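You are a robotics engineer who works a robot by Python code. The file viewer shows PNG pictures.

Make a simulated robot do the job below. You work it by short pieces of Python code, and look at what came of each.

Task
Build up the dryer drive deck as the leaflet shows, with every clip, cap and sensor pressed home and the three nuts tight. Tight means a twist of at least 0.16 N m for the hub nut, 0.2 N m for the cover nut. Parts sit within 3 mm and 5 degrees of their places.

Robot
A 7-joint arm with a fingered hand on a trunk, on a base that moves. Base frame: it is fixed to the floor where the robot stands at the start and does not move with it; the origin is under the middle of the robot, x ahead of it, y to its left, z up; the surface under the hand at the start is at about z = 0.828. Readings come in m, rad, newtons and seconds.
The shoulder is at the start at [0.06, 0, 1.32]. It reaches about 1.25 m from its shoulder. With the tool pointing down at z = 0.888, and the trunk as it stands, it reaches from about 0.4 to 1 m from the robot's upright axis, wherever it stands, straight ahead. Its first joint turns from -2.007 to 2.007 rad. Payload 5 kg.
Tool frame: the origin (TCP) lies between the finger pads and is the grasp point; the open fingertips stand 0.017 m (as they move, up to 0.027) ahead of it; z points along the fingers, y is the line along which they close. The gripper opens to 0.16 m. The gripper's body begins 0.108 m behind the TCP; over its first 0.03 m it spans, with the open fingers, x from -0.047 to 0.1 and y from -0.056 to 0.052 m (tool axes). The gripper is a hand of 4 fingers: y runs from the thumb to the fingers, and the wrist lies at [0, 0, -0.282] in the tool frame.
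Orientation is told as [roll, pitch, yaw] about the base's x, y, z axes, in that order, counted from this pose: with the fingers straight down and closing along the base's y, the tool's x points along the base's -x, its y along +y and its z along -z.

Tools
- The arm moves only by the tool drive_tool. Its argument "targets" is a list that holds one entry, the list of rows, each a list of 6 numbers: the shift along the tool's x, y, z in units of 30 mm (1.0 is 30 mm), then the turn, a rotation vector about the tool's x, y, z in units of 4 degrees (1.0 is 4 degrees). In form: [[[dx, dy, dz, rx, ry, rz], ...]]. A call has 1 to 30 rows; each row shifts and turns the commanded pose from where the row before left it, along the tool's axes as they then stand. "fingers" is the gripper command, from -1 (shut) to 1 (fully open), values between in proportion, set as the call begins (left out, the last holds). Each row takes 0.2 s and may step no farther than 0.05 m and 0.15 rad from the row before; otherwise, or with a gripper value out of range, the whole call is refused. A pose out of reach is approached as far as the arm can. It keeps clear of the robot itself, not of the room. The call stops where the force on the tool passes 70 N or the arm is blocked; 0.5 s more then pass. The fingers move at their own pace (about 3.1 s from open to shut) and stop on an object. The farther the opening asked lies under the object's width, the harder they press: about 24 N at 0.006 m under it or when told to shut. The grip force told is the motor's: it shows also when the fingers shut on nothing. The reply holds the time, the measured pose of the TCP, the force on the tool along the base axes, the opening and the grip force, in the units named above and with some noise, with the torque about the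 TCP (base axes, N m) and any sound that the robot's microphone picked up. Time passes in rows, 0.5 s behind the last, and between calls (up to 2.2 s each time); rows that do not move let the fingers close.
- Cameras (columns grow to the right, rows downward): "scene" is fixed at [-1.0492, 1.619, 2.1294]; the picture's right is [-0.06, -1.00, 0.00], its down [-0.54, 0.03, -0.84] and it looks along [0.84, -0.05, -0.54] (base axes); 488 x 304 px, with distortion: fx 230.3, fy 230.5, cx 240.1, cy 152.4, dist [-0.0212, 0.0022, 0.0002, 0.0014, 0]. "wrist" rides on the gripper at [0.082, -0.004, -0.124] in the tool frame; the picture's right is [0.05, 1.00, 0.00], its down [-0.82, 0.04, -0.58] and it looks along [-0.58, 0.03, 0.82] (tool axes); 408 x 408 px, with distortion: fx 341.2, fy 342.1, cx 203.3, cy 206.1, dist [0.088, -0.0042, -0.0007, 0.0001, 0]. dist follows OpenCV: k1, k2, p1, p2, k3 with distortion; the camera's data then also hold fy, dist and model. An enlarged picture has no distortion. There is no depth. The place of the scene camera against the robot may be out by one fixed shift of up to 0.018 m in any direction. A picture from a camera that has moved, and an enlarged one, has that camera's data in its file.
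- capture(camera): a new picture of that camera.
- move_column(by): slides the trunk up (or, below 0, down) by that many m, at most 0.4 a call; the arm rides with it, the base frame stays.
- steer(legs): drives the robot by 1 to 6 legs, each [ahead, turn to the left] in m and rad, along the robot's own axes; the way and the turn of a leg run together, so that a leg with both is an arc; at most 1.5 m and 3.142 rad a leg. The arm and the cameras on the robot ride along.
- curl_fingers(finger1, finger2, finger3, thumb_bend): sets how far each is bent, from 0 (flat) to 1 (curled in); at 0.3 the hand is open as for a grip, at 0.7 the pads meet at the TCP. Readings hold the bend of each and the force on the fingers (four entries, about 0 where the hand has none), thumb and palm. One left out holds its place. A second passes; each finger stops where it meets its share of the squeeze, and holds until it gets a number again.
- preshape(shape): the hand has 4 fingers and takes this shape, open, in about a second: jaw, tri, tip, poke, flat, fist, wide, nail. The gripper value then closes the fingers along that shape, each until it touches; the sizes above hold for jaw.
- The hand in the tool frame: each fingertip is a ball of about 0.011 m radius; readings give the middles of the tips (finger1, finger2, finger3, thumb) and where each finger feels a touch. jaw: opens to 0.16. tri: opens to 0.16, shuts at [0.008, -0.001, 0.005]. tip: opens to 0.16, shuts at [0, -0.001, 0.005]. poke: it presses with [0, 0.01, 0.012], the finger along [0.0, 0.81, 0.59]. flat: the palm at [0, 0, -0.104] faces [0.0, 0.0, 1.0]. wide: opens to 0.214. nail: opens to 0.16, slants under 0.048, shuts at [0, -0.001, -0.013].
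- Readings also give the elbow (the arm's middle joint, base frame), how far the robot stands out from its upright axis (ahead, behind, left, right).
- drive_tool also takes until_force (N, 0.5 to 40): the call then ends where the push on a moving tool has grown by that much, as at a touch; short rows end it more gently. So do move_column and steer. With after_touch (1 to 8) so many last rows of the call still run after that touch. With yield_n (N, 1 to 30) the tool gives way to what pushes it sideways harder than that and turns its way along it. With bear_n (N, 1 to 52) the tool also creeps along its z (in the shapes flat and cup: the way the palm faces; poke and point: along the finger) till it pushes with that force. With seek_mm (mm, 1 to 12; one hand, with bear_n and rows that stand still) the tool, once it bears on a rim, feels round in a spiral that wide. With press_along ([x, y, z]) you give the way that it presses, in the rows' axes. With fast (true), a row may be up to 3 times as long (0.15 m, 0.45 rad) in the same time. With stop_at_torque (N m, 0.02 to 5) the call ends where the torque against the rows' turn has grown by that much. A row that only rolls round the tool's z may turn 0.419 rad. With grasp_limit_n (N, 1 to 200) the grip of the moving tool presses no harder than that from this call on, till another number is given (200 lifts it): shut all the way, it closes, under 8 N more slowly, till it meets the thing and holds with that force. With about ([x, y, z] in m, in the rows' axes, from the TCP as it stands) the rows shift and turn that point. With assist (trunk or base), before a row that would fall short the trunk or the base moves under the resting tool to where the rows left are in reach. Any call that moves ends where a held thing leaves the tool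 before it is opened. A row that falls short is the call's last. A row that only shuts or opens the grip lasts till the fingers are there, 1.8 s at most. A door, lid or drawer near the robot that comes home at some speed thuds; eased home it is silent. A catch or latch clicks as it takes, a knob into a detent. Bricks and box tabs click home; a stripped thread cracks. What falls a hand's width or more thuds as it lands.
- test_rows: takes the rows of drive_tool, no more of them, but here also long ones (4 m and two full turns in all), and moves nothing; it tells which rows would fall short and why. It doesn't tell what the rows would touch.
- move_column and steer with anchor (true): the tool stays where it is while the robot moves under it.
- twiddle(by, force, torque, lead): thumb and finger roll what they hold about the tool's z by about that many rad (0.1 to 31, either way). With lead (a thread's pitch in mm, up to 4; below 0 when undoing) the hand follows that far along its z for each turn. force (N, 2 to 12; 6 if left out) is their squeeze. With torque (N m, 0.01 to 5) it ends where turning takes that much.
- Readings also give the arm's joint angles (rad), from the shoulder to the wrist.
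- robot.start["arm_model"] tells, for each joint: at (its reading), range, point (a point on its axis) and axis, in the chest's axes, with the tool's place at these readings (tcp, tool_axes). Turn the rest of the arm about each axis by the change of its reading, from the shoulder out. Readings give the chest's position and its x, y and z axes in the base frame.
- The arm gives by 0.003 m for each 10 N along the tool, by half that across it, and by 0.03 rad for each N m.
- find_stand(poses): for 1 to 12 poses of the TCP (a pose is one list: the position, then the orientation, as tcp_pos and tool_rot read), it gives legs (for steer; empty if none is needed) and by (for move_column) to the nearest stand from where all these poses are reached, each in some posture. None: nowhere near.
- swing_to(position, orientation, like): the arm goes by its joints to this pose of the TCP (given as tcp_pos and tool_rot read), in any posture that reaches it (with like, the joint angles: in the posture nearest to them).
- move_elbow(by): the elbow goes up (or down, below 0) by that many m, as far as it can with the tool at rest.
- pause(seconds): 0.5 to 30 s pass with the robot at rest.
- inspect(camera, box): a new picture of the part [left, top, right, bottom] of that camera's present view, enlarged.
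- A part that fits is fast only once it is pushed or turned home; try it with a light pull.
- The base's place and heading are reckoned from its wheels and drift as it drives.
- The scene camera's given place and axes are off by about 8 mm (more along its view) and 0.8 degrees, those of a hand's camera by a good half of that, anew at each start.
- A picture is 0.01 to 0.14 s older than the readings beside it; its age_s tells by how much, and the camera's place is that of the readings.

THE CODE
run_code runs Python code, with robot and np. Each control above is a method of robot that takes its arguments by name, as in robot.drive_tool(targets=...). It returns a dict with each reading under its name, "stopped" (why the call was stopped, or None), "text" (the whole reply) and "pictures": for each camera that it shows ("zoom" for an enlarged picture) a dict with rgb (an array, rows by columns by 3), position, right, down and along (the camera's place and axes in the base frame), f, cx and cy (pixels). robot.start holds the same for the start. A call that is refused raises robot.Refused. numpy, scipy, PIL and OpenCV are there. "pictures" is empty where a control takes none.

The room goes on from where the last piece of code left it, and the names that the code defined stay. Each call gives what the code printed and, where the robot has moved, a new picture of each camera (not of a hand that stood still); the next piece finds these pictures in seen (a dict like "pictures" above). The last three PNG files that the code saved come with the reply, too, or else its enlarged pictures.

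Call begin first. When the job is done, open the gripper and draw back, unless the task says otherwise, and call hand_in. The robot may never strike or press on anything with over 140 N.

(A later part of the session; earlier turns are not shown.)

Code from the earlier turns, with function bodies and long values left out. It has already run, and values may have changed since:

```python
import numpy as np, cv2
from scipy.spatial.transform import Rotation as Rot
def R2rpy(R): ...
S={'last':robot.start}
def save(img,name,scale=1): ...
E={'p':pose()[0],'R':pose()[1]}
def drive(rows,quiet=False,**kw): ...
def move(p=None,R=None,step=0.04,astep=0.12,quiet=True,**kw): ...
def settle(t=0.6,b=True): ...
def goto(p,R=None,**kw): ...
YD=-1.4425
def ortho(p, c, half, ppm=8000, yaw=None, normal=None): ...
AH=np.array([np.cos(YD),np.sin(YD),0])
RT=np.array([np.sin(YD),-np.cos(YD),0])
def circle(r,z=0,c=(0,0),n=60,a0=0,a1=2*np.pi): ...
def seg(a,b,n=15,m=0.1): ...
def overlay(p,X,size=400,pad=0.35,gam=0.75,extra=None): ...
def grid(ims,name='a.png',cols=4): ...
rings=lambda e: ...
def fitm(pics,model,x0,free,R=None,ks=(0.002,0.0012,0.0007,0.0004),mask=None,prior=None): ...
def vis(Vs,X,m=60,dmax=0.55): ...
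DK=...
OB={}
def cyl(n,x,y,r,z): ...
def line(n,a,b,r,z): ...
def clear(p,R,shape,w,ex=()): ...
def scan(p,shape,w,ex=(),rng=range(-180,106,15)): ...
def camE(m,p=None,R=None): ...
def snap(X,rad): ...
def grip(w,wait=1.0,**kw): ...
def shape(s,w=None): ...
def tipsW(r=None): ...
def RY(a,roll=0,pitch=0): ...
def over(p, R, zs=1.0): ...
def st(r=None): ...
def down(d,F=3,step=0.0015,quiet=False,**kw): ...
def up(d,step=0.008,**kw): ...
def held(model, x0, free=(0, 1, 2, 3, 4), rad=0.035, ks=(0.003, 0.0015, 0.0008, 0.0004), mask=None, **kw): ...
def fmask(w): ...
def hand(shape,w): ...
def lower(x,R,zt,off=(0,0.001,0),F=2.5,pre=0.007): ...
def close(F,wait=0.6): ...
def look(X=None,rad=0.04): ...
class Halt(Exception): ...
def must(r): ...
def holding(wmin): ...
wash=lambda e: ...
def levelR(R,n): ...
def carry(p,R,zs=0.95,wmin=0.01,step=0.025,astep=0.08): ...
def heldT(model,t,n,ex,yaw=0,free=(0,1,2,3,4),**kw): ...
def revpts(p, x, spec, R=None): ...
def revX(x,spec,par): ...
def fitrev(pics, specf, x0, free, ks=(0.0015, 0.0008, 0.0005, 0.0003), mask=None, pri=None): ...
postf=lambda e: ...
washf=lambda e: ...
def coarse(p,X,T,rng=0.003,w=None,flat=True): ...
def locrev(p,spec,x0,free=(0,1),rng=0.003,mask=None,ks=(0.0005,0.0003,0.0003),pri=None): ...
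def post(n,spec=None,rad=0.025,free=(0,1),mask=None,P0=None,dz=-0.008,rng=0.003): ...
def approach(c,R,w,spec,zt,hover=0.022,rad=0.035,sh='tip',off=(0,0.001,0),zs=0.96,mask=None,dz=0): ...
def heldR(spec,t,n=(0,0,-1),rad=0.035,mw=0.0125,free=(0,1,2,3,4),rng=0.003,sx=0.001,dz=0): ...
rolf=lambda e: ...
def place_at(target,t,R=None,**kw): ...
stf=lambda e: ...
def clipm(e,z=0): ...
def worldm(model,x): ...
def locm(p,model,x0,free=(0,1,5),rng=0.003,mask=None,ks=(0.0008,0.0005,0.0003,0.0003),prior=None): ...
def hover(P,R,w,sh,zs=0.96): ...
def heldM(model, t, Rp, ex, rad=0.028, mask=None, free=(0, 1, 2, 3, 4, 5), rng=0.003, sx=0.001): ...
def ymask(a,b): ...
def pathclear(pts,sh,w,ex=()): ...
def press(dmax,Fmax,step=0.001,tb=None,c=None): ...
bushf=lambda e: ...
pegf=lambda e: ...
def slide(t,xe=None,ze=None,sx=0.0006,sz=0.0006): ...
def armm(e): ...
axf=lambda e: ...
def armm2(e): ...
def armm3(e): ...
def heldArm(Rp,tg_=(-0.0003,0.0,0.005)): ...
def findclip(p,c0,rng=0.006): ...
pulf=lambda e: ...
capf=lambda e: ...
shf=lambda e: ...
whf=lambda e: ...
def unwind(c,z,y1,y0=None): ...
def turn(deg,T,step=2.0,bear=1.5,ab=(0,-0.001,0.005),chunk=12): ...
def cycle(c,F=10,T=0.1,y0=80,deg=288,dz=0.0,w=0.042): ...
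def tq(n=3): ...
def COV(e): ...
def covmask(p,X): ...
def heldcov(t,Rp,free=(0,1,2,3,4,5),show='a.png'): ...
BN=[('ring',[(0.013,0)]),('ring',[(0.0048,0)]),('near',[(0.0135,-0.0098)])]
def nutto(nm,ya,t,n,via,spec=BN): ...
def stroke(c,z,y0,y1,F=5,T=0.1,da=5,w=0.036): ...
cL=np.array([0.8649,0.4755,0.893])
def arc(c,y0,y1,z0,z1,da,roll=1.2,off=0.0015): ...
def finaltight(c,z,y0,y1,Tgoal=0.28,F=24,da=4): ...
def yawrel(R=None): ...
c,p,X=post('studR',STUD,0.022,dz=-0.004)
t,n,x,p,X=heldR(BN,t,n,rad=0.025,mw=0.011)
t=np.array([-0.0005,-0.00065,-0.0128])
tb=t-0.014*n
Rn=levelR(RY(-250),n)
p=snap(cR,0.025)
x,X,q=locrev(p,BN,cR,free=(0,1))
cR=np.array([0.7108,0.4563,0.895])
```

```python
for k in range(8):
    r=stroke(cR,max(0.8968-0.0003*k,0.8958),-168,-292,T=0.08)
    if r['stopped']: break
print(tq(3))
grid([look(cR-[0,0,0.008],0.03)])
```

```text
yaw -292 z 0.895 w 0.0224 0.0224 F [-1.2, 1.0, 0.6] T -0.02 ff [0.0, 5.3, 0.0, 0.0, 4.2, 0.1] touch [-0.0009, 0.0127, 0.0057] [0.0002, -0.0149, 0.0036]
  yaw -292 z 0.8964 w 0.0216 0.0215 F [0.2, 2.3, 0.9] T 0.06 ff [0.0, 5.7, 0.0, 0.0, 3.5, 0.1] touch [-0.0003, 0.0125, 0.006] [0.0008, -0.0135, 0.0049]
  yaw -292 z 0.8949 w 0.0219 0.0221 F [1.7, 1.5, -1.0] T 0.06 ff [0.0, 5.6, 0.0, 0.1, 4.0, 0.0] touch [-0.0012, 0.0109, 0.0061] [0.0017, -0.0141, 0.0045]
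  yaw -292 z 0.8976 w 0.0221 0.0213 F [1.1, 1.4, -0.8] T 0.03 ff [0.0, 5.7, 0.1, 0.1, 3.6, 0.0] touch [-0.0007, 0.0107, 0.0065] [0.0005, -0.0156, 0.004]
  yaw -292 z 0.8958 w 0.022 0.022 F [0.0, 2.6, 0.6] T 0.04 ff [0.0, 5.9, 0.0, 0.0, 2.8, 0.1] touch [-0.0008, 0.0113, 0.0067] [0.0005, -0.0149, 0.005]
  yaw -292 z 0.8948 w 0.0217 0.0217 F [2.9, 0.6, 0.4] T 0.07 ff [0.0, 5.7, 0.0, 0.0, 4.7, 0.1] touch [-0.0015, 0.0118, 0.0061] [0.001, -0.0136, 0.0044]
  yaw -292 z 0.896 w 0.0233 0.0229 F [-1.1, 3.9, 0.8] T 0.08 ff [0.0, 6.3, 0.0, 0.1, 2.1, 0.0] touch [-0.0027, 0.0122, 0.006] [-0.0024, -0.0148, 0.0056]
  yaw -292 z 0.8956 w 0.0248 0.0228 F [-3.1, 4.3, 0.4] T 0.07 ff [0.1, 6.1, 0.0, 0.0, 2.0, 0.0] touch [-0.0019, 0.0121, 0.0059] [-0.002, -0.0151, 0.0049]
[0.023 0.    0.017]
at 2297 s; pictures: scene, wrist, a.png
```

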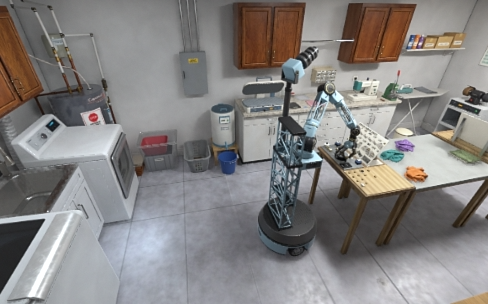

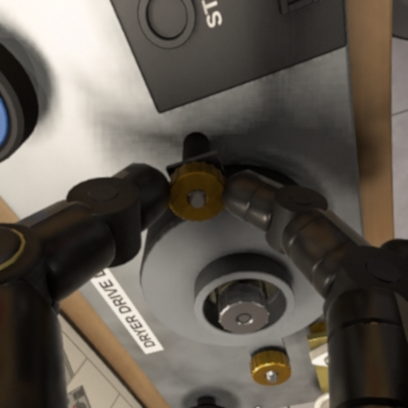

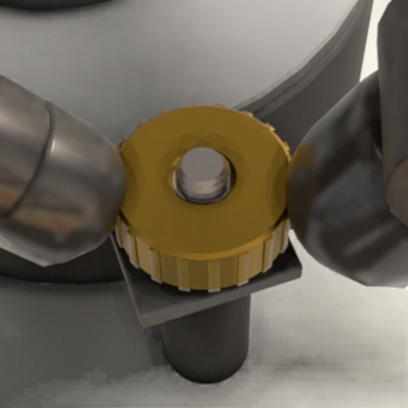

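```python
def finaltight(c,z,y0,y1,Tgoal=0.26,F=24,da=4):
    grip(0.036,0.6); ya=yawrel(); ym=(y0+y1)/2; zc=E['p'][2]
    must(drive(arc(c,ya,ym,zc,zc,7.5),quiet=True)); must(drive(arc(c,ym,ym,z,z,5),quiet=True,until_force=4)); must(drive(arc(c,ym,y0,z,z,7.5),quiet=True)); settle(); drive(arc(c,y0,y0,z,z,5),quiet=True); settle(0.5,False)
    T0=tq(3)[2]; close(F,0.8); a=y0; Tm=0;T=0
    while True:
        d=da*(2 if T<0.07 else 1)
        if a-d<y1-1e-6: break
        must(drive(arc(c,a,a-d,z,z,2),quiet=True)); a-=d
        T=tq(3)[2]; L=S['last']; print('  ',a,'T',T,'F',L['mean force'],'w',L['width'],L['touch'][1],L['touch'][3],L['tcp_pos'])
        if T>Tgoal-0.03:
            T=tq(5)[2]; print('   again',T)
        Tm=max(Tm,T)
        if Tm>Tgoal-0.01 or (Tm>0.2 and T<Tm-0.07) or np.hypot(*L['mean force'][:2])>7: break
    print('free was',T0); return Tm
cR=np.array([0.7106,0.4567,0.891])
for k in range(4):
    T=finaltight(cR,0.8925,-245,-293)
    if T>0.24: break
grid([look(cR-[0,0,0.008],0.03)])
```

```text
w 0.0212 g 24.0 ff [0.1, 21.8, 0.1, 0.1, 21.9, 0.0] tips [-0.0001, 0.0177, 0.0063] [-0.0008, -0.0248, 0.0046] F [0.17, -0.36, -0.1] touch [None, [0.0004, 0.0111, 0.0064], None, [-0.0011, -0.0158, 0.004]] tcp [0.7074, 0.4575, 0.892]
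   -253 T 0.04 F [-0.46, 0.7, 0.07] w 0.0211 [-0.0009, 0.0115, 0.006] [0.0002, -0.0149, 0.0049] [0.7077, 0.4566, 0.8906]
   -261 T 0.05 F [-1.15, 0.25, 0.48] w 0.021 [0.0, 0.0111, 0.0064] [0.0005, -0.0146, 0.0043] [0.708, 0.4569, 0.8906]
   -269 T 0.093 F [-2.4, 0.66, 0.08] w 0.021 [0.0003, 0.0118, 0.0057] [-0.0004, -0.0148, 0.0037] [0.7088, 0.4576, 0.891]
   -273 T 0.123 F [-3.27, 0.38, 0.18] w 0.021 [0.0002, 0.0115, 0.0061] [0.0, -0.0153, 0.0045] [0.7092, 0.4577, 0.8909]
   -277 T 0.117 F [-1.09, -0.01, -0.12] w 0.021 [0.0, 0.0107, 0.0063] [-0.0001, -0.015, 0.0041] [0.7092, 0.4579, 0.8911]
   -281 T 0.097 F [-3.65, 0.85, 0.16] w 0.021 [-0.0001, 0.0109, 0.0055] [-0.0005, -0.0144, 0.0036] [0.7091, 0.4583, 0.8922]
   -285 T 0.12 F [-1.43, 2.44, -0.21] w 0.0205 [-0.0003, 0.0102, 0.0054] [0.0001, -0.0144, 0.0044] [0.709, 0.4581, 0.8922]
   -289 T 0.137 F [-2.03, 0.55, -0.62] w 0.0205 [0.0001, 0.0109, 0.0062] [-0.0005, -0.0139, 0.0043] [0.7093, 0.4583, 0.8922]
   -293 T 0.14 F [-2.71, 1.22, -0.28] w 0.0205 [-0.0002, 0.0116, 0.0056] [0.0, -0.015, 0.0042] [0.7096, 0.4583, 0.8921]
free was 0.023
  w 0.0234 g 24.2 ff [0.0, 19.5, 0.1, 0.0, 21.6, 0.0] tips [-0.0003, 0.019, 0.0052] [0.0006, -0.0251, 0.0045] F [-0.37, -2.57, 0.24] touch [None, [-0.0015, 0.0123, 0.0052], None, [-0.0003, -0.0149, 0.0039]] tcp [0.7086, 0.4568, 0.8923]
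   -253 T 0.017 F [-0.88, -0.02, 0.03] w 0.0227 [0.002, 0.012, 0.005] [-0.0005, -0.0149, 0.0038] [0.7089, 0.4568, 0.8925]
   -261 T 0.1 F [1.95, -0.2, 0.16] w 0.0228 [-0.0001, 0.011, 0.0052] [0.0, -0.015, 0.0043] [0.7091, 0.4571, 0.8911]
   -265 T 0.137 F [0.38, -0.12, -0.12] w 0.0228 [-0.0002, 0.0102, 0.0049] [-0.0005, -0.0153, 0.004] [0.7104, 0.4573, 0.8915]
   -269 T 0.173 F [-0.63, -0.32, -0.02] w 0.0228 [0.0004, 0.0113, 0.0052] [0.0003, -0.0148, 0.0034] [0.7106, 0.4573, 0.8915]
   -273 T 0.153 F [-0.71, -3.25, -0.08] w 0.0227 [0.0002, 0.0106, 0.0051] [0.0004, -0.0153, 0.004] [0.7108, 0.4586, 0.8936]
   -277 T 0.18 F [-0.15, -2.7, -0.1] w 0.0227 [0.0002, 0.0109, 0.0049] [0.0006, -0.0149, 0.0036] [0.7111, 0.4586, 0.8934]
   -281 T 0.173 F [-1.06, -0.65, 0.17] w 0.0227 [0.0006, 0.012, 0.006] [0.0009, -0.0148, 0.0041] [0.7112, 0.4584, 0.8933]
   -285 T 0.187 F [-0.78, -2.76, -0.1] w 0.0227 [-0.0009, 0.0112, 0.0046] [0.001, -0.0149, 0.0037] [0.7113, 0.4585, 0.8933]
   -289 T 0.187 F [-1.11, -3.23, -0.02] w 0.0227 [-0.0006, 0.0111, 0.0056] [0.0005, -0.0158, 0.0044] [0.7114, 0.4579, 0.892]
   -293 T 0.17 F [-1.43, -0.51, -0.4] w 0.0227 [-0.0017, 0.0125, 0.0058] [0.0011, -0.0151, 0.0043] [0.7115, 0.4577, 0.8917]
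free was 0.013
  w 0.0226 g 24.0 ff [0.0, 21.4, 0.0, 0.0, 23.1, 0.0] tips [0.0002, 0.0195, 0.0061] [0.0006, -0.0242, 0.0035] F [1.88, -0.66, 0.04] touch [None, [0.001, 0.0128, 0.0061], None, [0.0002, -0.0143, 0.0046]] tcp [0.7112, 0.4569, 0.8912]
   -253 T 0.053 F [1.1, -2.52, 0.06] w 0.0214 [0.0005, 0.0122, 0.0053] [-0.0009, -0.0156, 0.0037] [0.7106, 0.4567, 0.8924]
   -261 T 0.157 F [0.59, -3.11, 0.46] w 0.0213 [-0.0003, 0.0121, 0.0049] [0.0, -0.0139, 0.0037] [0.711, 0.4567, 0.8926]
   -265 T 0.207 F [2.3, -3.49, 0.24] w 0.0213 [-0.0001, 0.0114, 0.005] [0.0014, -0.0141, 0.0045] [0.711, 0.4567, 0.8924]
   -269 T 0.233 F [0.82, -2.77, 0.35] w 0.0213 [-0.0009, 0.0121, 0.0049] [0.0009, -0.0133, 0.0041] [0.7105, 0.4571, 0.8913]
   again 0.224
   -273 T 0.227 F [2.08, -3.19, -0.19] w 0.0213 [-0.0018, 0.0124, 0.0056] [0.0021, -0.0145, 0.0044] [0.7104, 0.4571, 0.8914]
   -277 T 0.253 F [1.16, -2.54, 0.18] w 0.0213 [-0.0009, 0.012, 0.0057] [0.0014, -0.0143, 0.0045] [0.7105, 0.457, 0.8914]
   again 0.224
   -281 T 0.253 F [-0.59, -3.13, 0.33] w 0.0213 [-0.0008, 0.0122, 0.005] [0.001, -0.0149, 0.004] [0.7106, 0.4569, 0.8913]
   again 0.248
   -285 T 0.253 F [0.25, -3.49, -0.03] w 0.0214 [-0.0011, 0.0116, 0.0056] [0.0009, -0.0135, 0.0041] [0.7106, 0.4568, 0.8913]
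   again 0.254
free was -0.007
at 2404 s; pictures: scene, wrist, a.png
```

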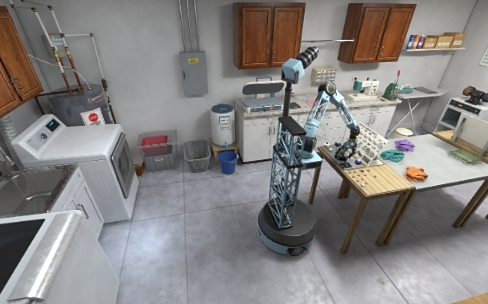

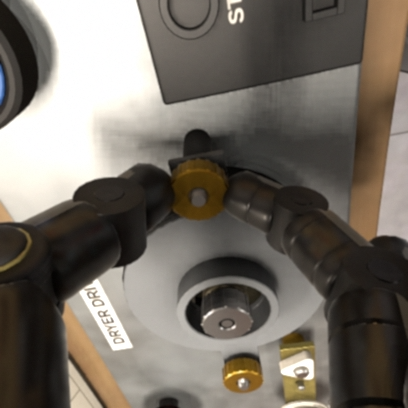

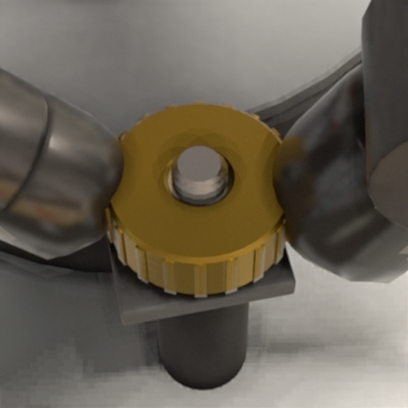

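```python
a=-285
for k in range(2):
    must(drive(arc(cR,a,a-4,0.8925,0.8925,2),quiet=True)); a-=4; print(a,tq(6),S['last']['mean force'],S['last']['touch'])
grip(0.042,1.0); print('free',tq(6)); st(); must(up(0.03,step=0.008)); settle()
OB['DnutR']=[(0.7106,0.4562,0.014,0.891)]
grid([look(cR-[0,0,0.008],0.03)])
```

```text
-289 [0.005 0.005 0.292] [-0.02, -2.75, -0.27] [None, [-0.0009, 0.0118, 0.0066], None, [0.0009, -0.0136, 0.0035]]
-293 [ 0.017 -0.002  0.28 ] [-0.42, -2.96, -0.31] [None, [-0.0009, 0.0119, 0.0057], None, [0.0006, -0.0136, 0.0038]]
free [0.003 0.    0.007]
  w 0.043 g 0.0 ff [0.1, 0.0, 0.0, 0.0, 0.1, 0.0] tips [-0.0009, 0.0307, 0.0059] [-0.0002, -0.0335, 0.0039] F [-0.06, 0.02, -0.28] touch None tcp [0.7125, 0.4576, 0.8921]
at 2419 s; pictures: scene, wrist, a.png
```

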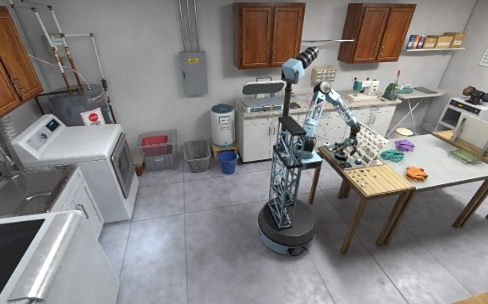

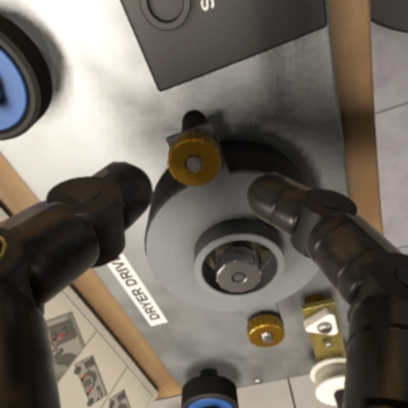

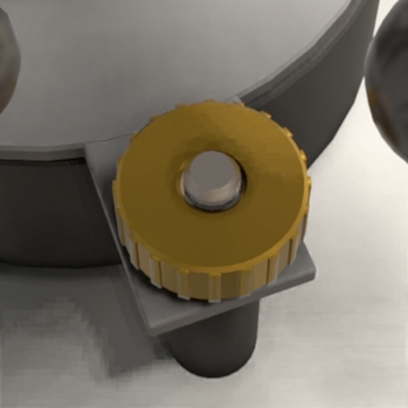

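```python
def upd(r):
    if 'tcp_pos' in r: S['last']=r
    for l in r.get('text','').split('\n'):
        if l.startswith('heard'): print('  >>>',l)
    return r
must(move([*E['p'][:2],0.94],step=0.02))
must(drive(arc([0.79,0.466],-293,-190,0.94,0.94,7.5),quiet=True) if False else move([0.79,0.466,0.94],RY(-195,1.2)))
must(move([cL[0],cL[1],0.94],RY(-92,1.2))); grip(0.036,0.5)
must(goto(np.array([cL[0],cL[1],0.905])+RY(-92)@[0,0.0015,0],RY(-92,1.2),step=0.01))
cl=np.array([*cL[:2],0.890]); p=snap(cl,0.025); x,X,q=locrev(p,BN,cl); print(x,q); ims=[overlay(p,X)]
down(0.008,3,step=0.002,quiet=True)
cL=np.array([0.8654,0.4757,0.89])
T=finaltight(cL,0.8925,-68,-116,Tgoal=0.265)
ims+=[cv2.resize(look(cL-[0,0,0.006],0.03),(400,400))]; grid(ims)
```

```text
[0.8649662  0.47527114 0.89       0.         0.        ] (0.73, 100)
  w 0.023 g 24.1 ff [0.1, 22.1, 0.1, 0.0, 22.6, 0.1] tips [-0.0003, 0.0193, 0.0068] [0.0005, -0.0247, 0.0031] F [-0.39, 0.1, 0.06] touch [None, [-0.0009, 0.0129, 0.0066], None, [0.0009, -0.0147, 0.0032]] tcp [0.866, 0.4739, 0.8904]
   -76 T 0.053 F [-3.15, -0.45, 0.38] w 0.023 [0.0013, 0.0118, 0.0061] [-0.0004, -0.0147, 0.0027] [0.865, 0.4747, 0.8919]
   -84 T 0.087 F [-0.49, 0.18, 0.26] w 0.023 [0.0001, 0.0107, 0.0046] [0.0004, -0.015, 0.0031] [0.8653, 0.4748, 0.8921]
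   -88 T 0.147 F [-0.32, 0.56, -0.03] w 0.0231 [0.0002, 0.0118, 0.0057] [0.0003, -0.0152, 0.0037] [0.8654, 0.4748, 0.8919]
   -92 T 0.203 F [0.12, 0.17, 0.64] w 0.0231 [-0.0003, 0.0109, 0.0045] [0.0016, -0.0161, 0.003] [0.8652, 0.4748, 0.8918]
   -96 T 0.227 F [-0.14, -0.24, 0.2] w 0.0231 [-0.0009, 0.0106, 0.0048] [0.0013, -0.0154, 0.0026] [0.8654, 0.4749, 0.8918]
   -100 T 0.267 F [-1.06, 0.55, -0.13] w 0.0231 [-0.0015, 0.0101, 0.0047] [0.0016, -0.0153, 0.0028] [0.8652, 0.4748, 0.8921]
   again 0.224
   -104 T 0.317 F [-0.62, 0.28, 0.06] w 0.0232 [-0.0016, 0.0119, 0.0051] [0.0021, -0.0148, 0.0032] [0.8642, 0.4749, 0.8921]
   again 0.3
free was -0.01
at 2461 s; pictures: scene, wrist, a.png
```

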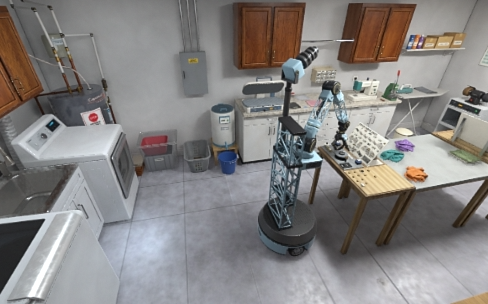

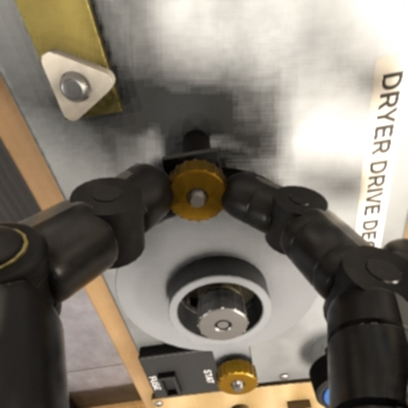

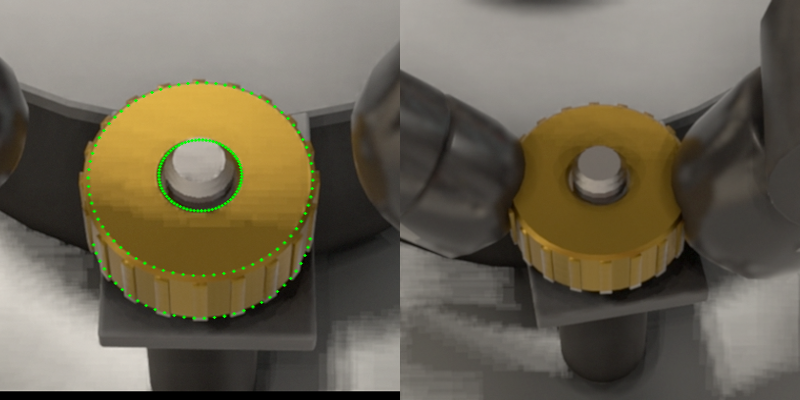

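```python
grip(0.042,1.0); st(); must(up(0.05,step=0.012)); grip(0.09,0.5)
SV=[];ims=[]
mid=(DK['stat']+DK['fuse'])/2
for ya,dz,back in((-90,0.925,0.03),(-180,0.92,0.035),(0,0.93,0.035)):
    R=RY(ya); P=np.array([mid[0],mid[1],dz])+R@[-back+0.02,0,0]*0+R@[-back,0,0]
    print(ya,clear(P,R,'tip',0.09))
    must(over(P,R,0.96)); settle()
    for k in('stat','fuse'):
        p=snap(DK[k],0.024); SV.append((k,p)); ims.append(ortho(p,DK[k],0.022,9000))
grid([ims[i] for i in(0,2,4,1,3,5)],'a.png',3)
```

```text
w 0.0438 g 0.1 ff [0.0, 0.0, 0.1, 0.0, 0.1, 0.0] tips [0.0, 0.0313, 0.0062] [0.0003, -0.0343, 0.004] F [-0.2, -0.36, 0.02] touch None tcp [0.8642, 0.4749, 0.8921]
-90 (25.2, 'DpostR', 'f1')
-180 (50.8, 'DnutR', 'thumb')
0 (20.9, 'DstudR', 'f2')
at 2488 s; pictures: scene, wrist, a.png
```

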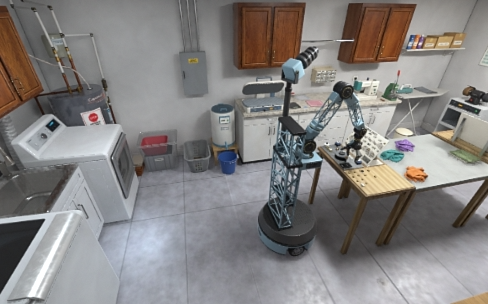

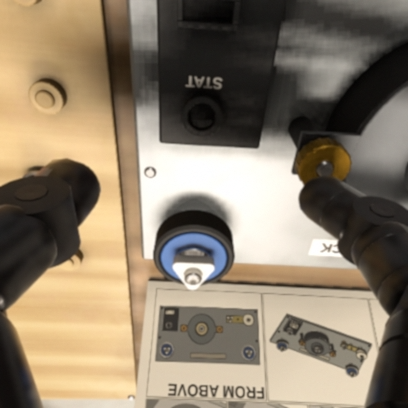

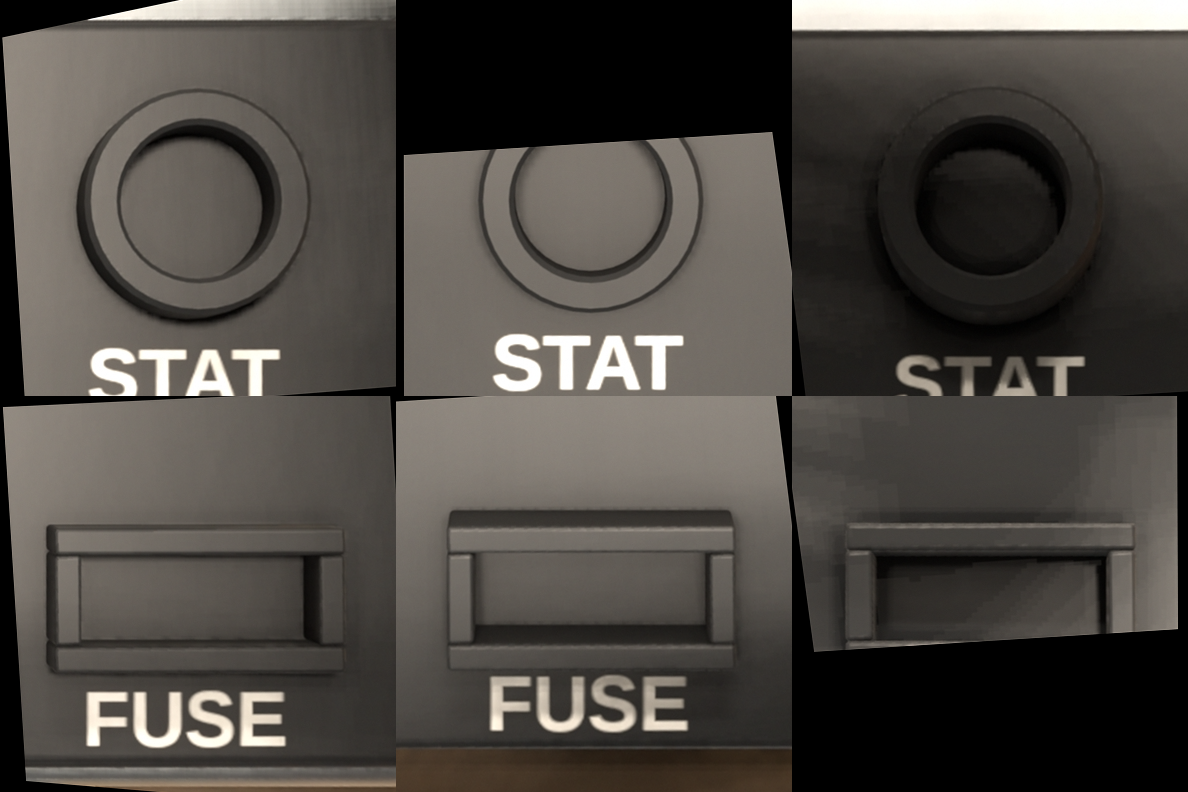

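```python
TS=np.array([0.5375,0.377,0.845]);FU=np.array([0.356,0.477,0.842])
TV=[];FV=[];ims=[]
for c_,L in((TS,TV),(FU,FV)):
    for ya in((0,-90,-180) if L is TV else (-180,-90,0)):
        R=RY(ya); P=np.array([c_[0],c_[1],0.905])+R@[0.015,0,0]
        cl_=clear(P,R,'tip',0.09)
        if cl_[0]<12: P[2]=0.92; cl_=clear(P,R,'tip',0.09)
        print(ya,cl_)
        must(over(P,R,0.93)); settle()
        p=snap(c_,0.028); L.append(p); ims.append((255*(p['rgb'][::-1,::-1]/255.)**0.7).astype(np.uint8))
grid(ims,'a.png',3)
```

```text
0 (18.7, 'DpostR', 'f3')
-90 (22.7, 'leaflet', 'f1')
-180 (28.5, 'DpostR', 'thumb')
-180 (46.9, 'fuse', 'f2')
-90 (48.6, 'peg_st2', 'f2')
0 (46.0, 'fuse', 'f2')
at 2524 s; pictures: scene, wrist, a.png
```

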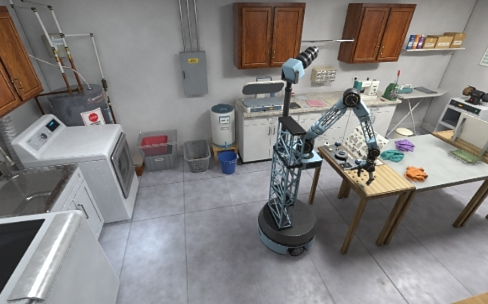

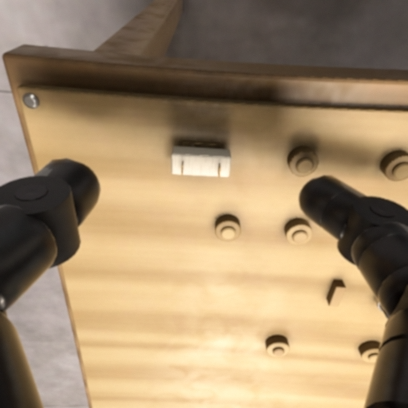

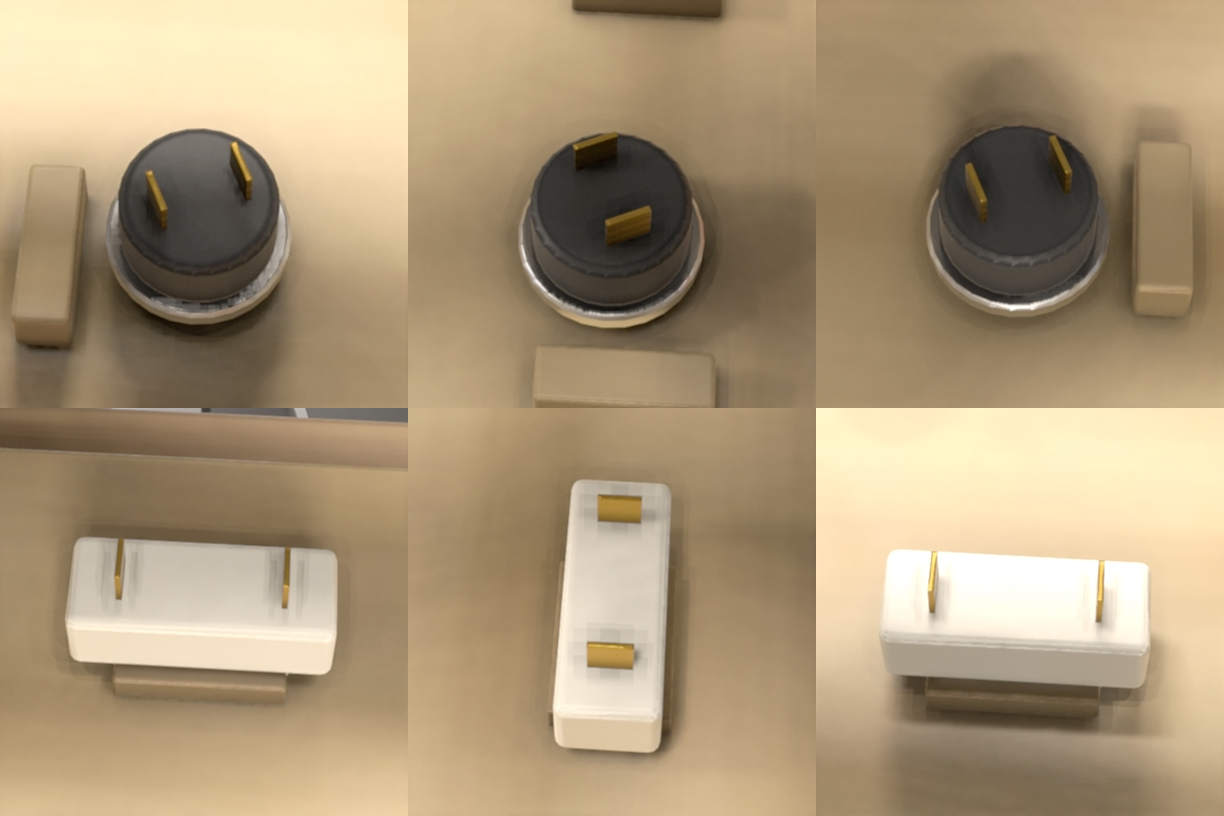

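```python
def STM(e):
    rb,rf,zf,s,zt,hw=e[:6]
    cs=[circle(rb,0,n=70),circle(rf,zf,n=70)]
    for sg in(1,-1):
        cs+=[seg((sg*s,-hw,zt),(sg*s,hw,zt),20),seg((sg*s,-hw,0.001),(sg*s,-hw,zt),8),seg((sg*s,hw,0.001),(sg*s,hw,zt),8)]
    return cs
fl=lambda u,v:(407-u,407-v)
# terminal top ends, clicked in the three views (flipped pictures)
pts={'L_far':[(149,173),(650-408,208),(1069-816,171)],'L_near':[(163,207),(607-408,221),(1053-816,138)],
     'R_far':[(234,144),(616-408,134),(984-816,201)],'R_near':[(248,178),(575-408,147),(968-816,165)]}
def ray(p,u,v):
    d=p['along']+p['right']*(u-p['cx'])/p['f']+p['down']*(v-p['cy'])/p['f'];return p['position'],d/np.linalg.norm(d)
def tri3(ps,uvs):
    A=np.zeros((3,3));b=np.zeros(3);rs=[ray(p,*fl(*uv)) for p,uv in zip(ps,uvs)]
    for o,d in rs: M=np.eye(3)-np.outer(d,d);A+=M;b+=M@o
    X=np.linalg.solve(A,b);return X,[round(float(np.linalg.norm(np.cross(X-o,d))*1000),1) for o,d in rs]
for k,v in pts.items(): print(k,tri3(TV,v))
print('body centre',tri3(TV,[(199,197),(611-408,200),(1019-816,191)]))
print('flange centre',tri3(TV,[(198,240),(611-408,241),(1018-816,234)]))
print('fuse top',tri3(FV,[(203,589-408),(613-408,592-408),(1016-816,601-408)]))
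grid([ortho(p,[0.5375,0.377,0.848],0.025,8000) for p in TV]+[ortho(p,[0.356,0.477,0.846],0.025,8000) for p in FV],'a.png',3)
```

```text
L_far (array([0.54371947, 0.3802112 , 0.85450815]), [1.5, 3.3, 2.2])
L_near (array([0.54243502, 0.38087231, 0.8527169 ]), [1.3, 3.4, 2.4])
R_far (array([0.53356786, 0.37384909, 0.85426589]), [1.6, 3.3, 2.2])
R_near (array([0.53222877, 0.37463656, 0.85266603]), [1.3, 3.5, 2.6])
body centre (array([0.53798243, 0.37739277, 0.84715165]), [0.3, 0.4, 0.3])
flange centre (array([0.53787046, 0.37750415, 0.83431849]), [0.1, 0.2, 0.2])
fuse top (array([0.35584558, 0.47787218, 0.84676551]), [0.1, 0.4, 0.4])
at 2524 s; pictures: a.png
```

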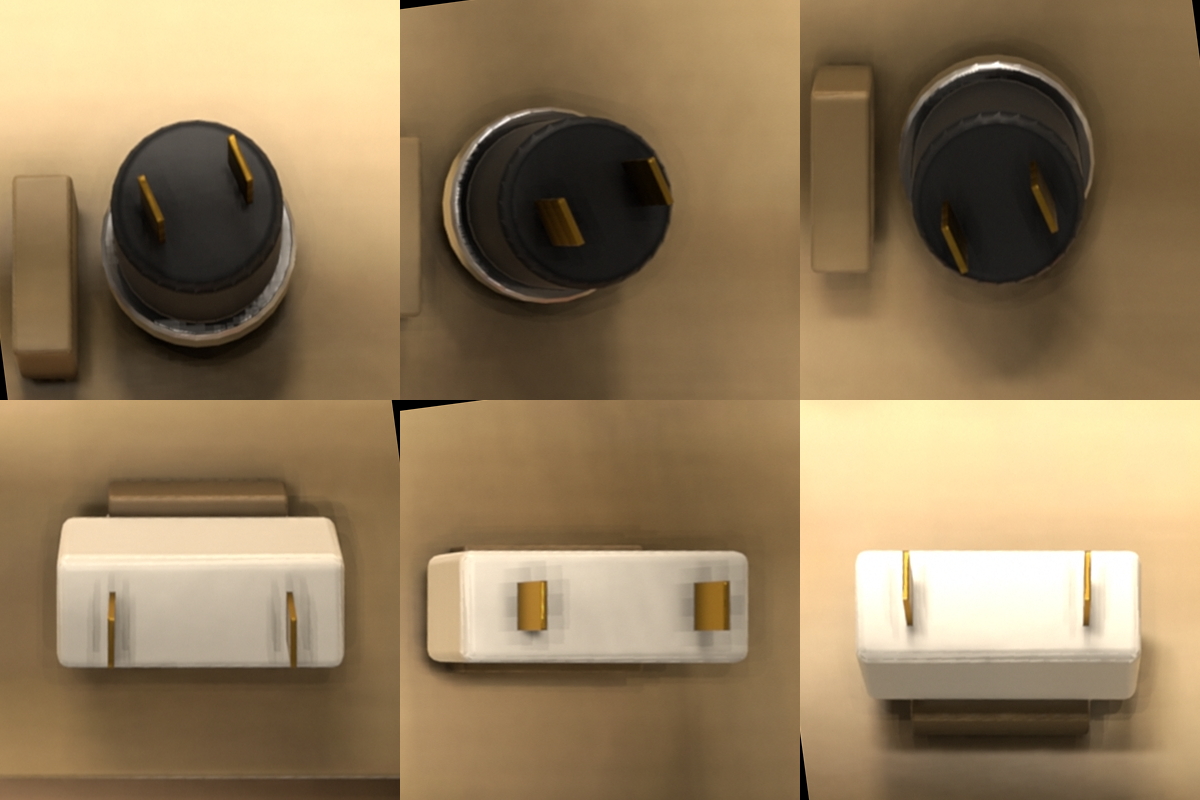

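```python
TS=np.array([0.5379,0.3774,0.8472]);FU=np.array([0.3558,0.4779,0.8468])
OB['stat']=[(*TS[:2],0.012,0.836),(*TS[:2],0.0105,0.855)]
OB['fuse']=[(*(FU[:2]+s*RT[:2]),0.007,0.847) for s in np.linspace(-0.012,0.012,7)]
OB['blk3']=[(*(FU[:2]+s*RT[:2]+a*AH[:2]),0.002,0.833) for s in np.linspace(-0.01,0.01,7) for a in(-0.0065,0.0065)]
print(OB['block'][:3],OB['Dstat'],OB['Dfuse'][:2])
print('pick'); scan([*TS[:2],0.849],'tip',0.03,ex=['stat'],rng=range(-290,106,10))
print('place'); scan([*DK['stat'][:2],0.8645],'tip',0.03,ex=['Dstat'],rng=range(-290,106,10))
```

```text
[(np.float64(0.6263832723357816), np.float64(0.44289562045241926), 0.009, 0.845), (np.float64(0.6258146294118896), np.float64(0.4473035373805), 0.009, 0.845), (np.float64(0.6252459864879976), np.float64(0.45171145430858073), 0.009, 0.845)] [(np.float64(0.6427), np.float64(0.4571), 0.013, 0.8495)] [(np.float64(0.6277657495294547), np.float64(0.5107764427369943), 0.009, 0.8495), (np.float64(0.6317328747647274), np.float64(0.5112882213684972), 0.009, 0.8495)]
pick
-290:-0.4 blk1/f2 | -280:3.4 blk1/f2 | -270:5.3 peg1/f1 | -260:2.2 peg0/f3 | -250:3.8 blk1/thumb | -240:-0.3 peg_st1/f1 | -230:-3.3 peg_st1/f1 | -220:-3.8 blk1/thumb | -210:-4.9 blk1/thumb | -200:-5.1 blk1/thumb | -190:-4.6 blk1/thumb | -180:-4.5 blk1/thumb | -170:-4.9 blk1/thumb | -160:-5.6 blk1/thumb | -150:-6.0 blk1/thumb | -140:-6.0 blk1/thumb | -130:-5.6 blk1/thumb | -120:-6.5 peg_rol2/f3 | -110:-0.5 blk1/thumb | -100:3.1 blk1/thumb | -90:6.8 blk1/thumb | -80:7.0 blk1/f2 | -70:3.8 blk1/f2 | -60:0.7 blk1/f2 | -50:-5.8 DpostR/f1 | -40:-12.0 DpostR/f1 | -30:-12.0 DpostR/f1 | -20:-12.0 DpostR/f1 | -10:-12.0 DpostR/f3 | 0:-12.0 DpostR/f3 | 10:-12.0 DpostR/f3 | 20:-6.0 block/f1 | 30:-6.0 blk1/f2 | 40:-6.5 block/f3 | 50:-10.1 block/f3 | 60:-3.8 blk1/f2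 | 70:-0.4 blk1/f2 | 80:3.4 blk1/f2 | 90:5.3 peg1/f1 | 100:2.2 peg0/f3
place
-290:2.5 block/f2 | -280:2.5 block/f2 | -270:2.5 block/f2 | -260:2.5 block/f2 | -250:2.5 block/f2 | -240:2.5 block/f2 | -230:2.5 block/f2 | -220:2.5 block/f2 | -210:2.0 DnutR/thumb | -200:-3.7 DnutR/thumb | -190:-6.3 DnutR/thumb | -180:-5.1 DnutR/thumb | -170:-0.4 DnutR/thumb | -160:2.5 block/f2 | -150:2.5 block/f2 | -140:2.5 block/f2 | -130:-2.8 DpostR/f1 | -120:-12.0 DpostR/f1 | -110:-12.0 DpostR/f1 | -100:-12.0 DpostR/f1 | -90:-12.0 DpostR/f1 | -80:-12.0 DpostR/f3 | -70:-12.0 DpostR/f3 | -60:-12.0 DpostR/f3 | -50:-2.9 DpostR/f3 | -40:-12.0 housing/f1 | -30:-12.0 Dwheel/f1 | -20:-12.0 Dcover/f1 | -10:-12.0 housing/f3 | 0:-12.0 Dcover/f1 | 10:-12.0 Dcover/f3 | 20:-12.0 Dwheel/f3 | 30:-12.0 Dcover/f3 | 40:-2.4 housing/f3 | 50:2.5 block/f2 | 60:2.5 block/f2 | 70:2.5 block/f2 | 80:2.5 block/f2 | 90:2.5 block/f2 | 100:2.5 block/f2
at 2524 s; pictures: none, as the robot has not moved
```

```python
STE=[0.0105,0.012,-0.0128,0.006,0.0068,0.003]
aT=YD+np.radians(90+24)
x,X,q=fitm(TV,STM,[*TS,0,0,aT,*STE],free=(0,1,2,5,6,7,8,9,10,11),ks=(0.001,0.0006,0.0004,0.0003)); print(x.round(4),np.degrees(x[5]-YD),q)
xs=x.copy(); STE=list(x[6:]); ims=[overlay(p,X) for p in TV]
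Rg=RY(-85,1.2)
hover(np.array([TS[0],TS[1],0.875])+Rg@[0,0.001,0],Rg,0.034,'tip',0.93)
p=snap(TS-[0,0,0.004],0.025); x,X,q=locm(p,STM,xs,free=(0,1,5)); print(((x-xs)[:2]*1000).round(2),np.degrees(x[5]-YD),q); ims.append(overlay(p,X)); grid(ims); xn=x.copy()
```

```text
[ 0.5381  0.3776  0.8467  0.      0.      0.526   0.0107  0.012  -0.0113
  0.006   0.0071  0.0032] 112.78622588795525 (0.83, 283)
[ 0.17 -0.86] 114.76041549294345 (0.93, 100)
at 2532 s; pictures: scene, wrist, a.png
```

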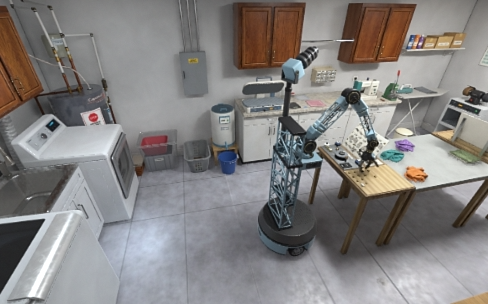

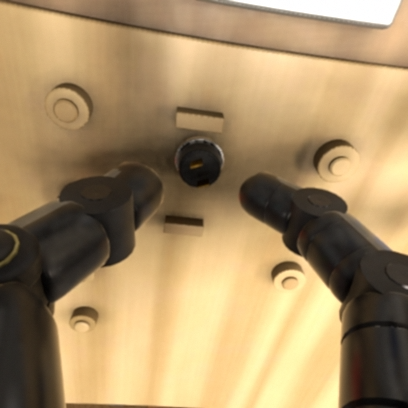

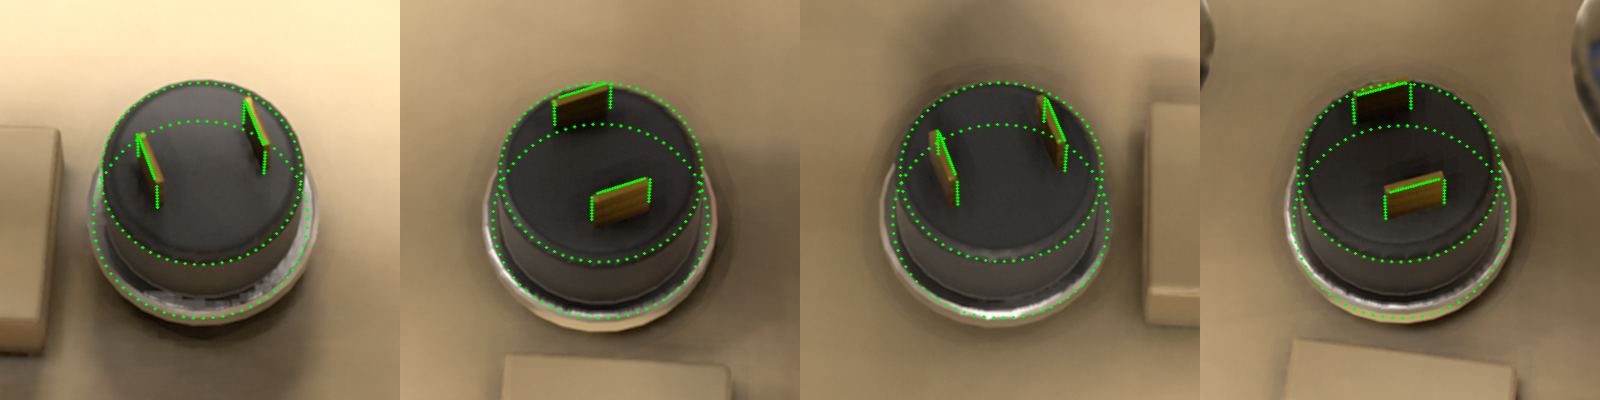

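```python
grip(0.031,0.8)
r=lower(xn,Rg,0.8487,off=(0,0.001,0))
close(8,0.8)
up(0.012,step=0.002); settle(0.8,False); st()
t0=E['R'].T@(np.array([xn[0],xn[1],0.8467+0.012])-E['p']); Rp0=E['R'].T@Rot.from_rotvec([0,0,YD+np.radians(113.3)]).as_matrix(); print(t0)
def STM2(e):
    rb,rf,zf,s,zt,hw=e[:6]
    cs=[circle(rb,0,n=70),circle(0.0125,-0.0125,n=70)]
    for sg in(1,-1):
        cs+=[seg((sg*s,-hw,zt),(sg*s,hw,zt),20),seg((sg*s,-hw,0.002),(sg*s,-hw,zt),8),seg((sg*s,hw,0.002),(sg*s,hw,zt),8)]
    return cs
def smask(p,X):
    T=(X-E['p'])@E['R']; return ((np.abs(T[:,1]+0.001)<0.009)&((T[:,2]<0.008)|(T[:,0]>0.003))).astype(float)
t,Rp,x,p,X=heldM(STM2,t0,Rp0,STE,rad=0.022,mask=smask); grid([overlay(p,X[smask(p,X)>0],500)])
```

```text
w 0.03 g 0.0 ff [0.0, 0.1, 0.1, 0.1, 0.0, 0.0] tips [-0.0001, 0.025, 0.006] [0.0003, -0.0278, 0.0039] F [0.3, 0.2, 0.6] touch None tcp [0.5377, 0.376, 0.8484]
  w 0.0179 g 7.3 ff [0.1, 7.2, 0.0, 0.1, 7.3, 0.1] tips [0.0, 0.019, 0.006] [-0.0006, -0.0216, 0.0037] F [0.05, 0.13, 0.24] touch [None, [-0.0011, 0.0102, 0.007], None, [-0.0005, -0.0108, 0.0049]] tcp [0.5377, 0.3761, 0.8484]
  w 0.0179 g 7.6 ff [0.0, 7.1, 0.0, 0.0, 7.3, 0.0] tips [0.0, 0.019, 0.006] [-0.0006, -0.0216, 0.0037] F [0.12, 0.04, -0.01] touch [None, [-0.002, 0.0106, 0.0062], None, [-0.0004, -0.0118, 0.0039]] tcp [0.5385, 0.3777, 0.861]
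[ 6.33923278e-18 -1.04144625e-03  1.97862354e-03]
  held at [-1.14 -0.21  2.81] normal [ 0.036  0.031 -0.999] tilt 2.7 x-axis angle from tool y 109.1 (0.95, 86)
at 2544 s; pictures: scene, wrist, a.png
```

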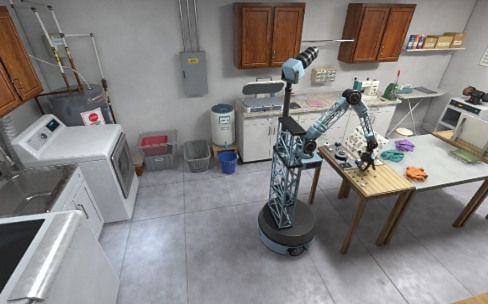

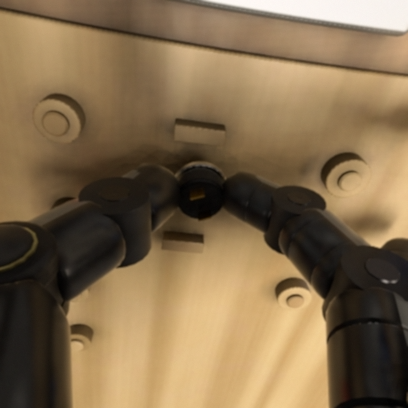

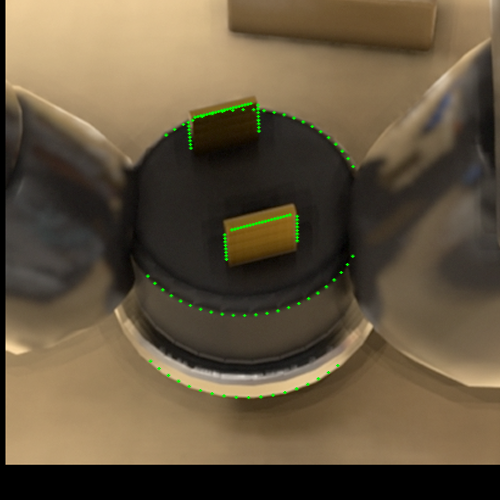

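```python
def STM3(e):
    rb,rf,zf,s,zt,hw=e[:6]
    cs=[circle(rb,0,n=70),circle(rf,zf,n=70)]
    for sg in(1,-1):
        cs+=[seg((sg*s,-hw,0.002),(sg*s,-hw,zt),12),seg((sg*s,hw,0.002),(sg*s,hw,zt),12)]
    return cs
def nearmask(p,X):
    v=p['position'][:2]-xs[:2];v/=np.linalg.norm(v);d=(X[:,:2]-xs[:2])@v
    return ((X[:,2]>0.844)|(d>0.001)).astype(float)
x,X,q=fitm(TV,STM3,[*xs[:6],0.0107,0.0125,-0.0128,*STE[3:]],free=(0,1,2,6,7,8),ks=(0.0006,0.0004,0.0003),mask=nearmask); print(x.round(5),q)
STE3=list(x[6:]); zS=x[2]; ims=[overlay(TV[1],X[nearmask(TV[1],X)>0])]
t,Rp,x,p,X=heldM(STM3,t,Rp,STE3,rad=0.022,mask=smask); ims.append(overlay(p,X[smask(p,X)>0]))
Mt=Rot.from_rotvec([0,0,YD+np.radians(-90)]).as_matrix(); Rc=Mt@Rp.T; print(np.degrees(R2rpy(Rc)),yawrel(Rc))
must(move([*E['p'][:2],0.93],step=0.015)); holding(0.016)
must(move([0.57,0.46,0.93],RY(-185),step=0.025,astep=0.1)); holding(0.016)
P=DK['stat']+[0,0,0.048]-Rc@t
must(move([P[0],P[1],0.93],Rc,step=0.025,astep=0.1)); must(goto(P,Rc,step=0.01)); st(); print(S['last']['joint angles'])
OB.pop('stat')
SOC=[('ring',[(0.0091,0)]),('ring',[(0.0122,0)])]
p=snap(DK['stat'],0.022); x,X,q=locrev(p,SOC,DK['stat']); print((x[:3]-DK['stat'])*1000,q); ims.append(overlay(p,X,gam=0.5)); cs=x[:3].copy()
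t,Rp,x,p,X=heldM(STM3,t,Rp,STE3,rad=0.022,mask=smask); ims.append(overlay(p,X[smask(p,X)>0])); grid(ims)
```

```text
[ 0.53797  0.37752  0.84677  0.       0.       0.52599  0.0108   0.01263
 -0.01182  0.00597  0.00707  0.00316] (0.72, 216)
  held at [-0.74 -0.21  2.1 ] normal [ 0.007  0.033 -0.999] tilt 1.9 x-axis angle from tool y 109.1 (0.96, 93)
[  1.88758346   0.41315751 -11.72373866] 70.92542328667696
  w 0.0179 g 8.0 ff [0.0, 7.3, 0.0, 0.0, 7.3, 0.1] tips [0.0, 0.019, 0.006] [-0.0006, -0.0216, 0.0037] F [0.05, 0.15, -0.58] touch [None, [-0.0005, 0.0102, 0.0062], None, [0.0009, -0.0112, 0.0045]] tcp [0.6429, 0.4573, 0.8977]
[-0.883, 0.815, -1.131, 2.225, 1.045, 0.864, 2.534]
[0.78140659 0.54583585 0.        ] (0.85, 81)
  held at [-0.33 -0.22  1.37] normal [ 0.011  0.041 -0.999] tilt 2.4 x-axis angle from tool y 108.8 (0.91, 80)
at 2556 s; pictures: scene, wrist, a.png
```

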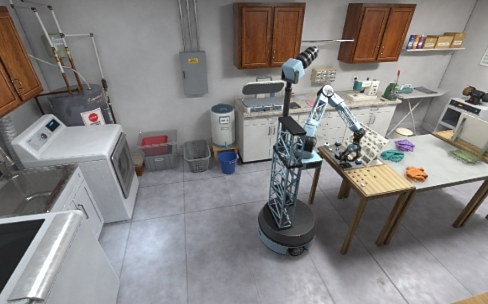

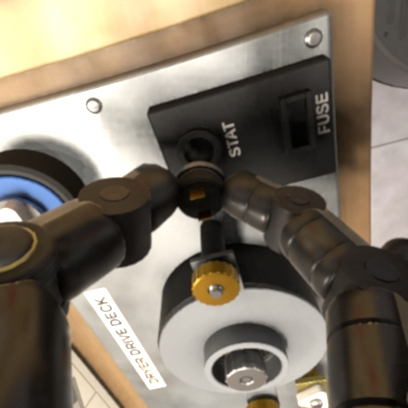

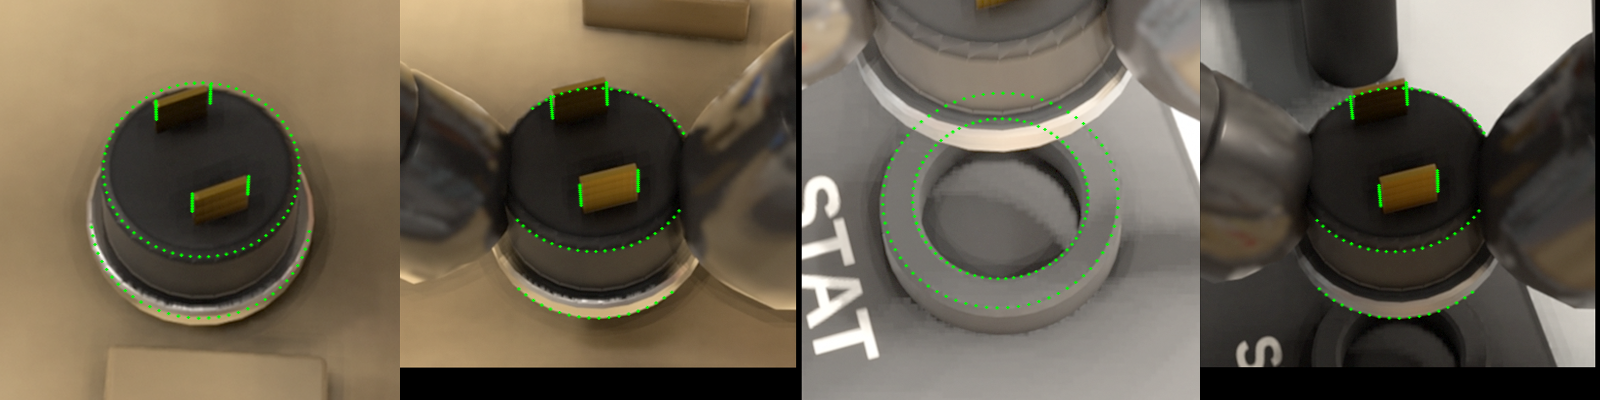

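```python
def STM4(e):
    rb,rf,zf,s,zt,hw=e[:6]
    cs=[circle(rb,0,n=70),circle(rf,zf,n=70)]
    for sg in(1,-1):
        cs+=[seg((sg*s,-hw,0.002),(sg*s,-hw,zt-0.001),10),seg((sg*s,hw,0.002),(sg*s,hw,zt-0.001),10),seg((sg*s+0.0004,-hw,zt),(sg*s+0.0004,hw,zt),14)]
    return cs
ims=[]
for i,pp in enumerate(TV):
    e0=[0.0108,0.0128,-0.0135,0.006,0.0075,0.0032]
    x,X,q=fitm([pp],STM3,[*xs[:2],0.8467,0,0,xs[5],*e0],free=(0,1,8),ks=(0.0004,0.0003,0.0002),mask=nearmask); print(x.round(5),q); ims.append(overlay(pp,X[nearmask(pp,X)>0],500,0.15))
grid(ims,'a.png')
e0[2]=-0.0135
t_,Rp_,x,p,X=heldM(STM3,t,Rp,e0,rad=0.02,mask=smask); save(overlay(p,X[smask(p,X)>0],600,0.2),'b.png')
```

```text
[ 0.53798  0.37746  0.8467   0.       0.       0.52599  0.0108   0.0128
 -0.0139   0.006    0.0075   0.0032 ] (0.61, 74)
[ 0.53833  0.3776   0.8467   0.       0.       0.52599  0.0108   0.0128
 -0.01245  0.006    0.0075   0.0032 ] (0.84, 92)
[ 0.538    0.37757  0.8467   0.       0.       0.52599  0.0108   0.0128
 -0.01227  0.006    0.0075   0.0032 ] (0.76, 70)
  held at [-2.96 -0.15  5.3 ] normal [ 0.065  0.037 -0.997] tilt 4.3 x-axis angle from tool y 109.5 (0.95, 80)
at 2556 s; pictures: a.png, b.png
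```

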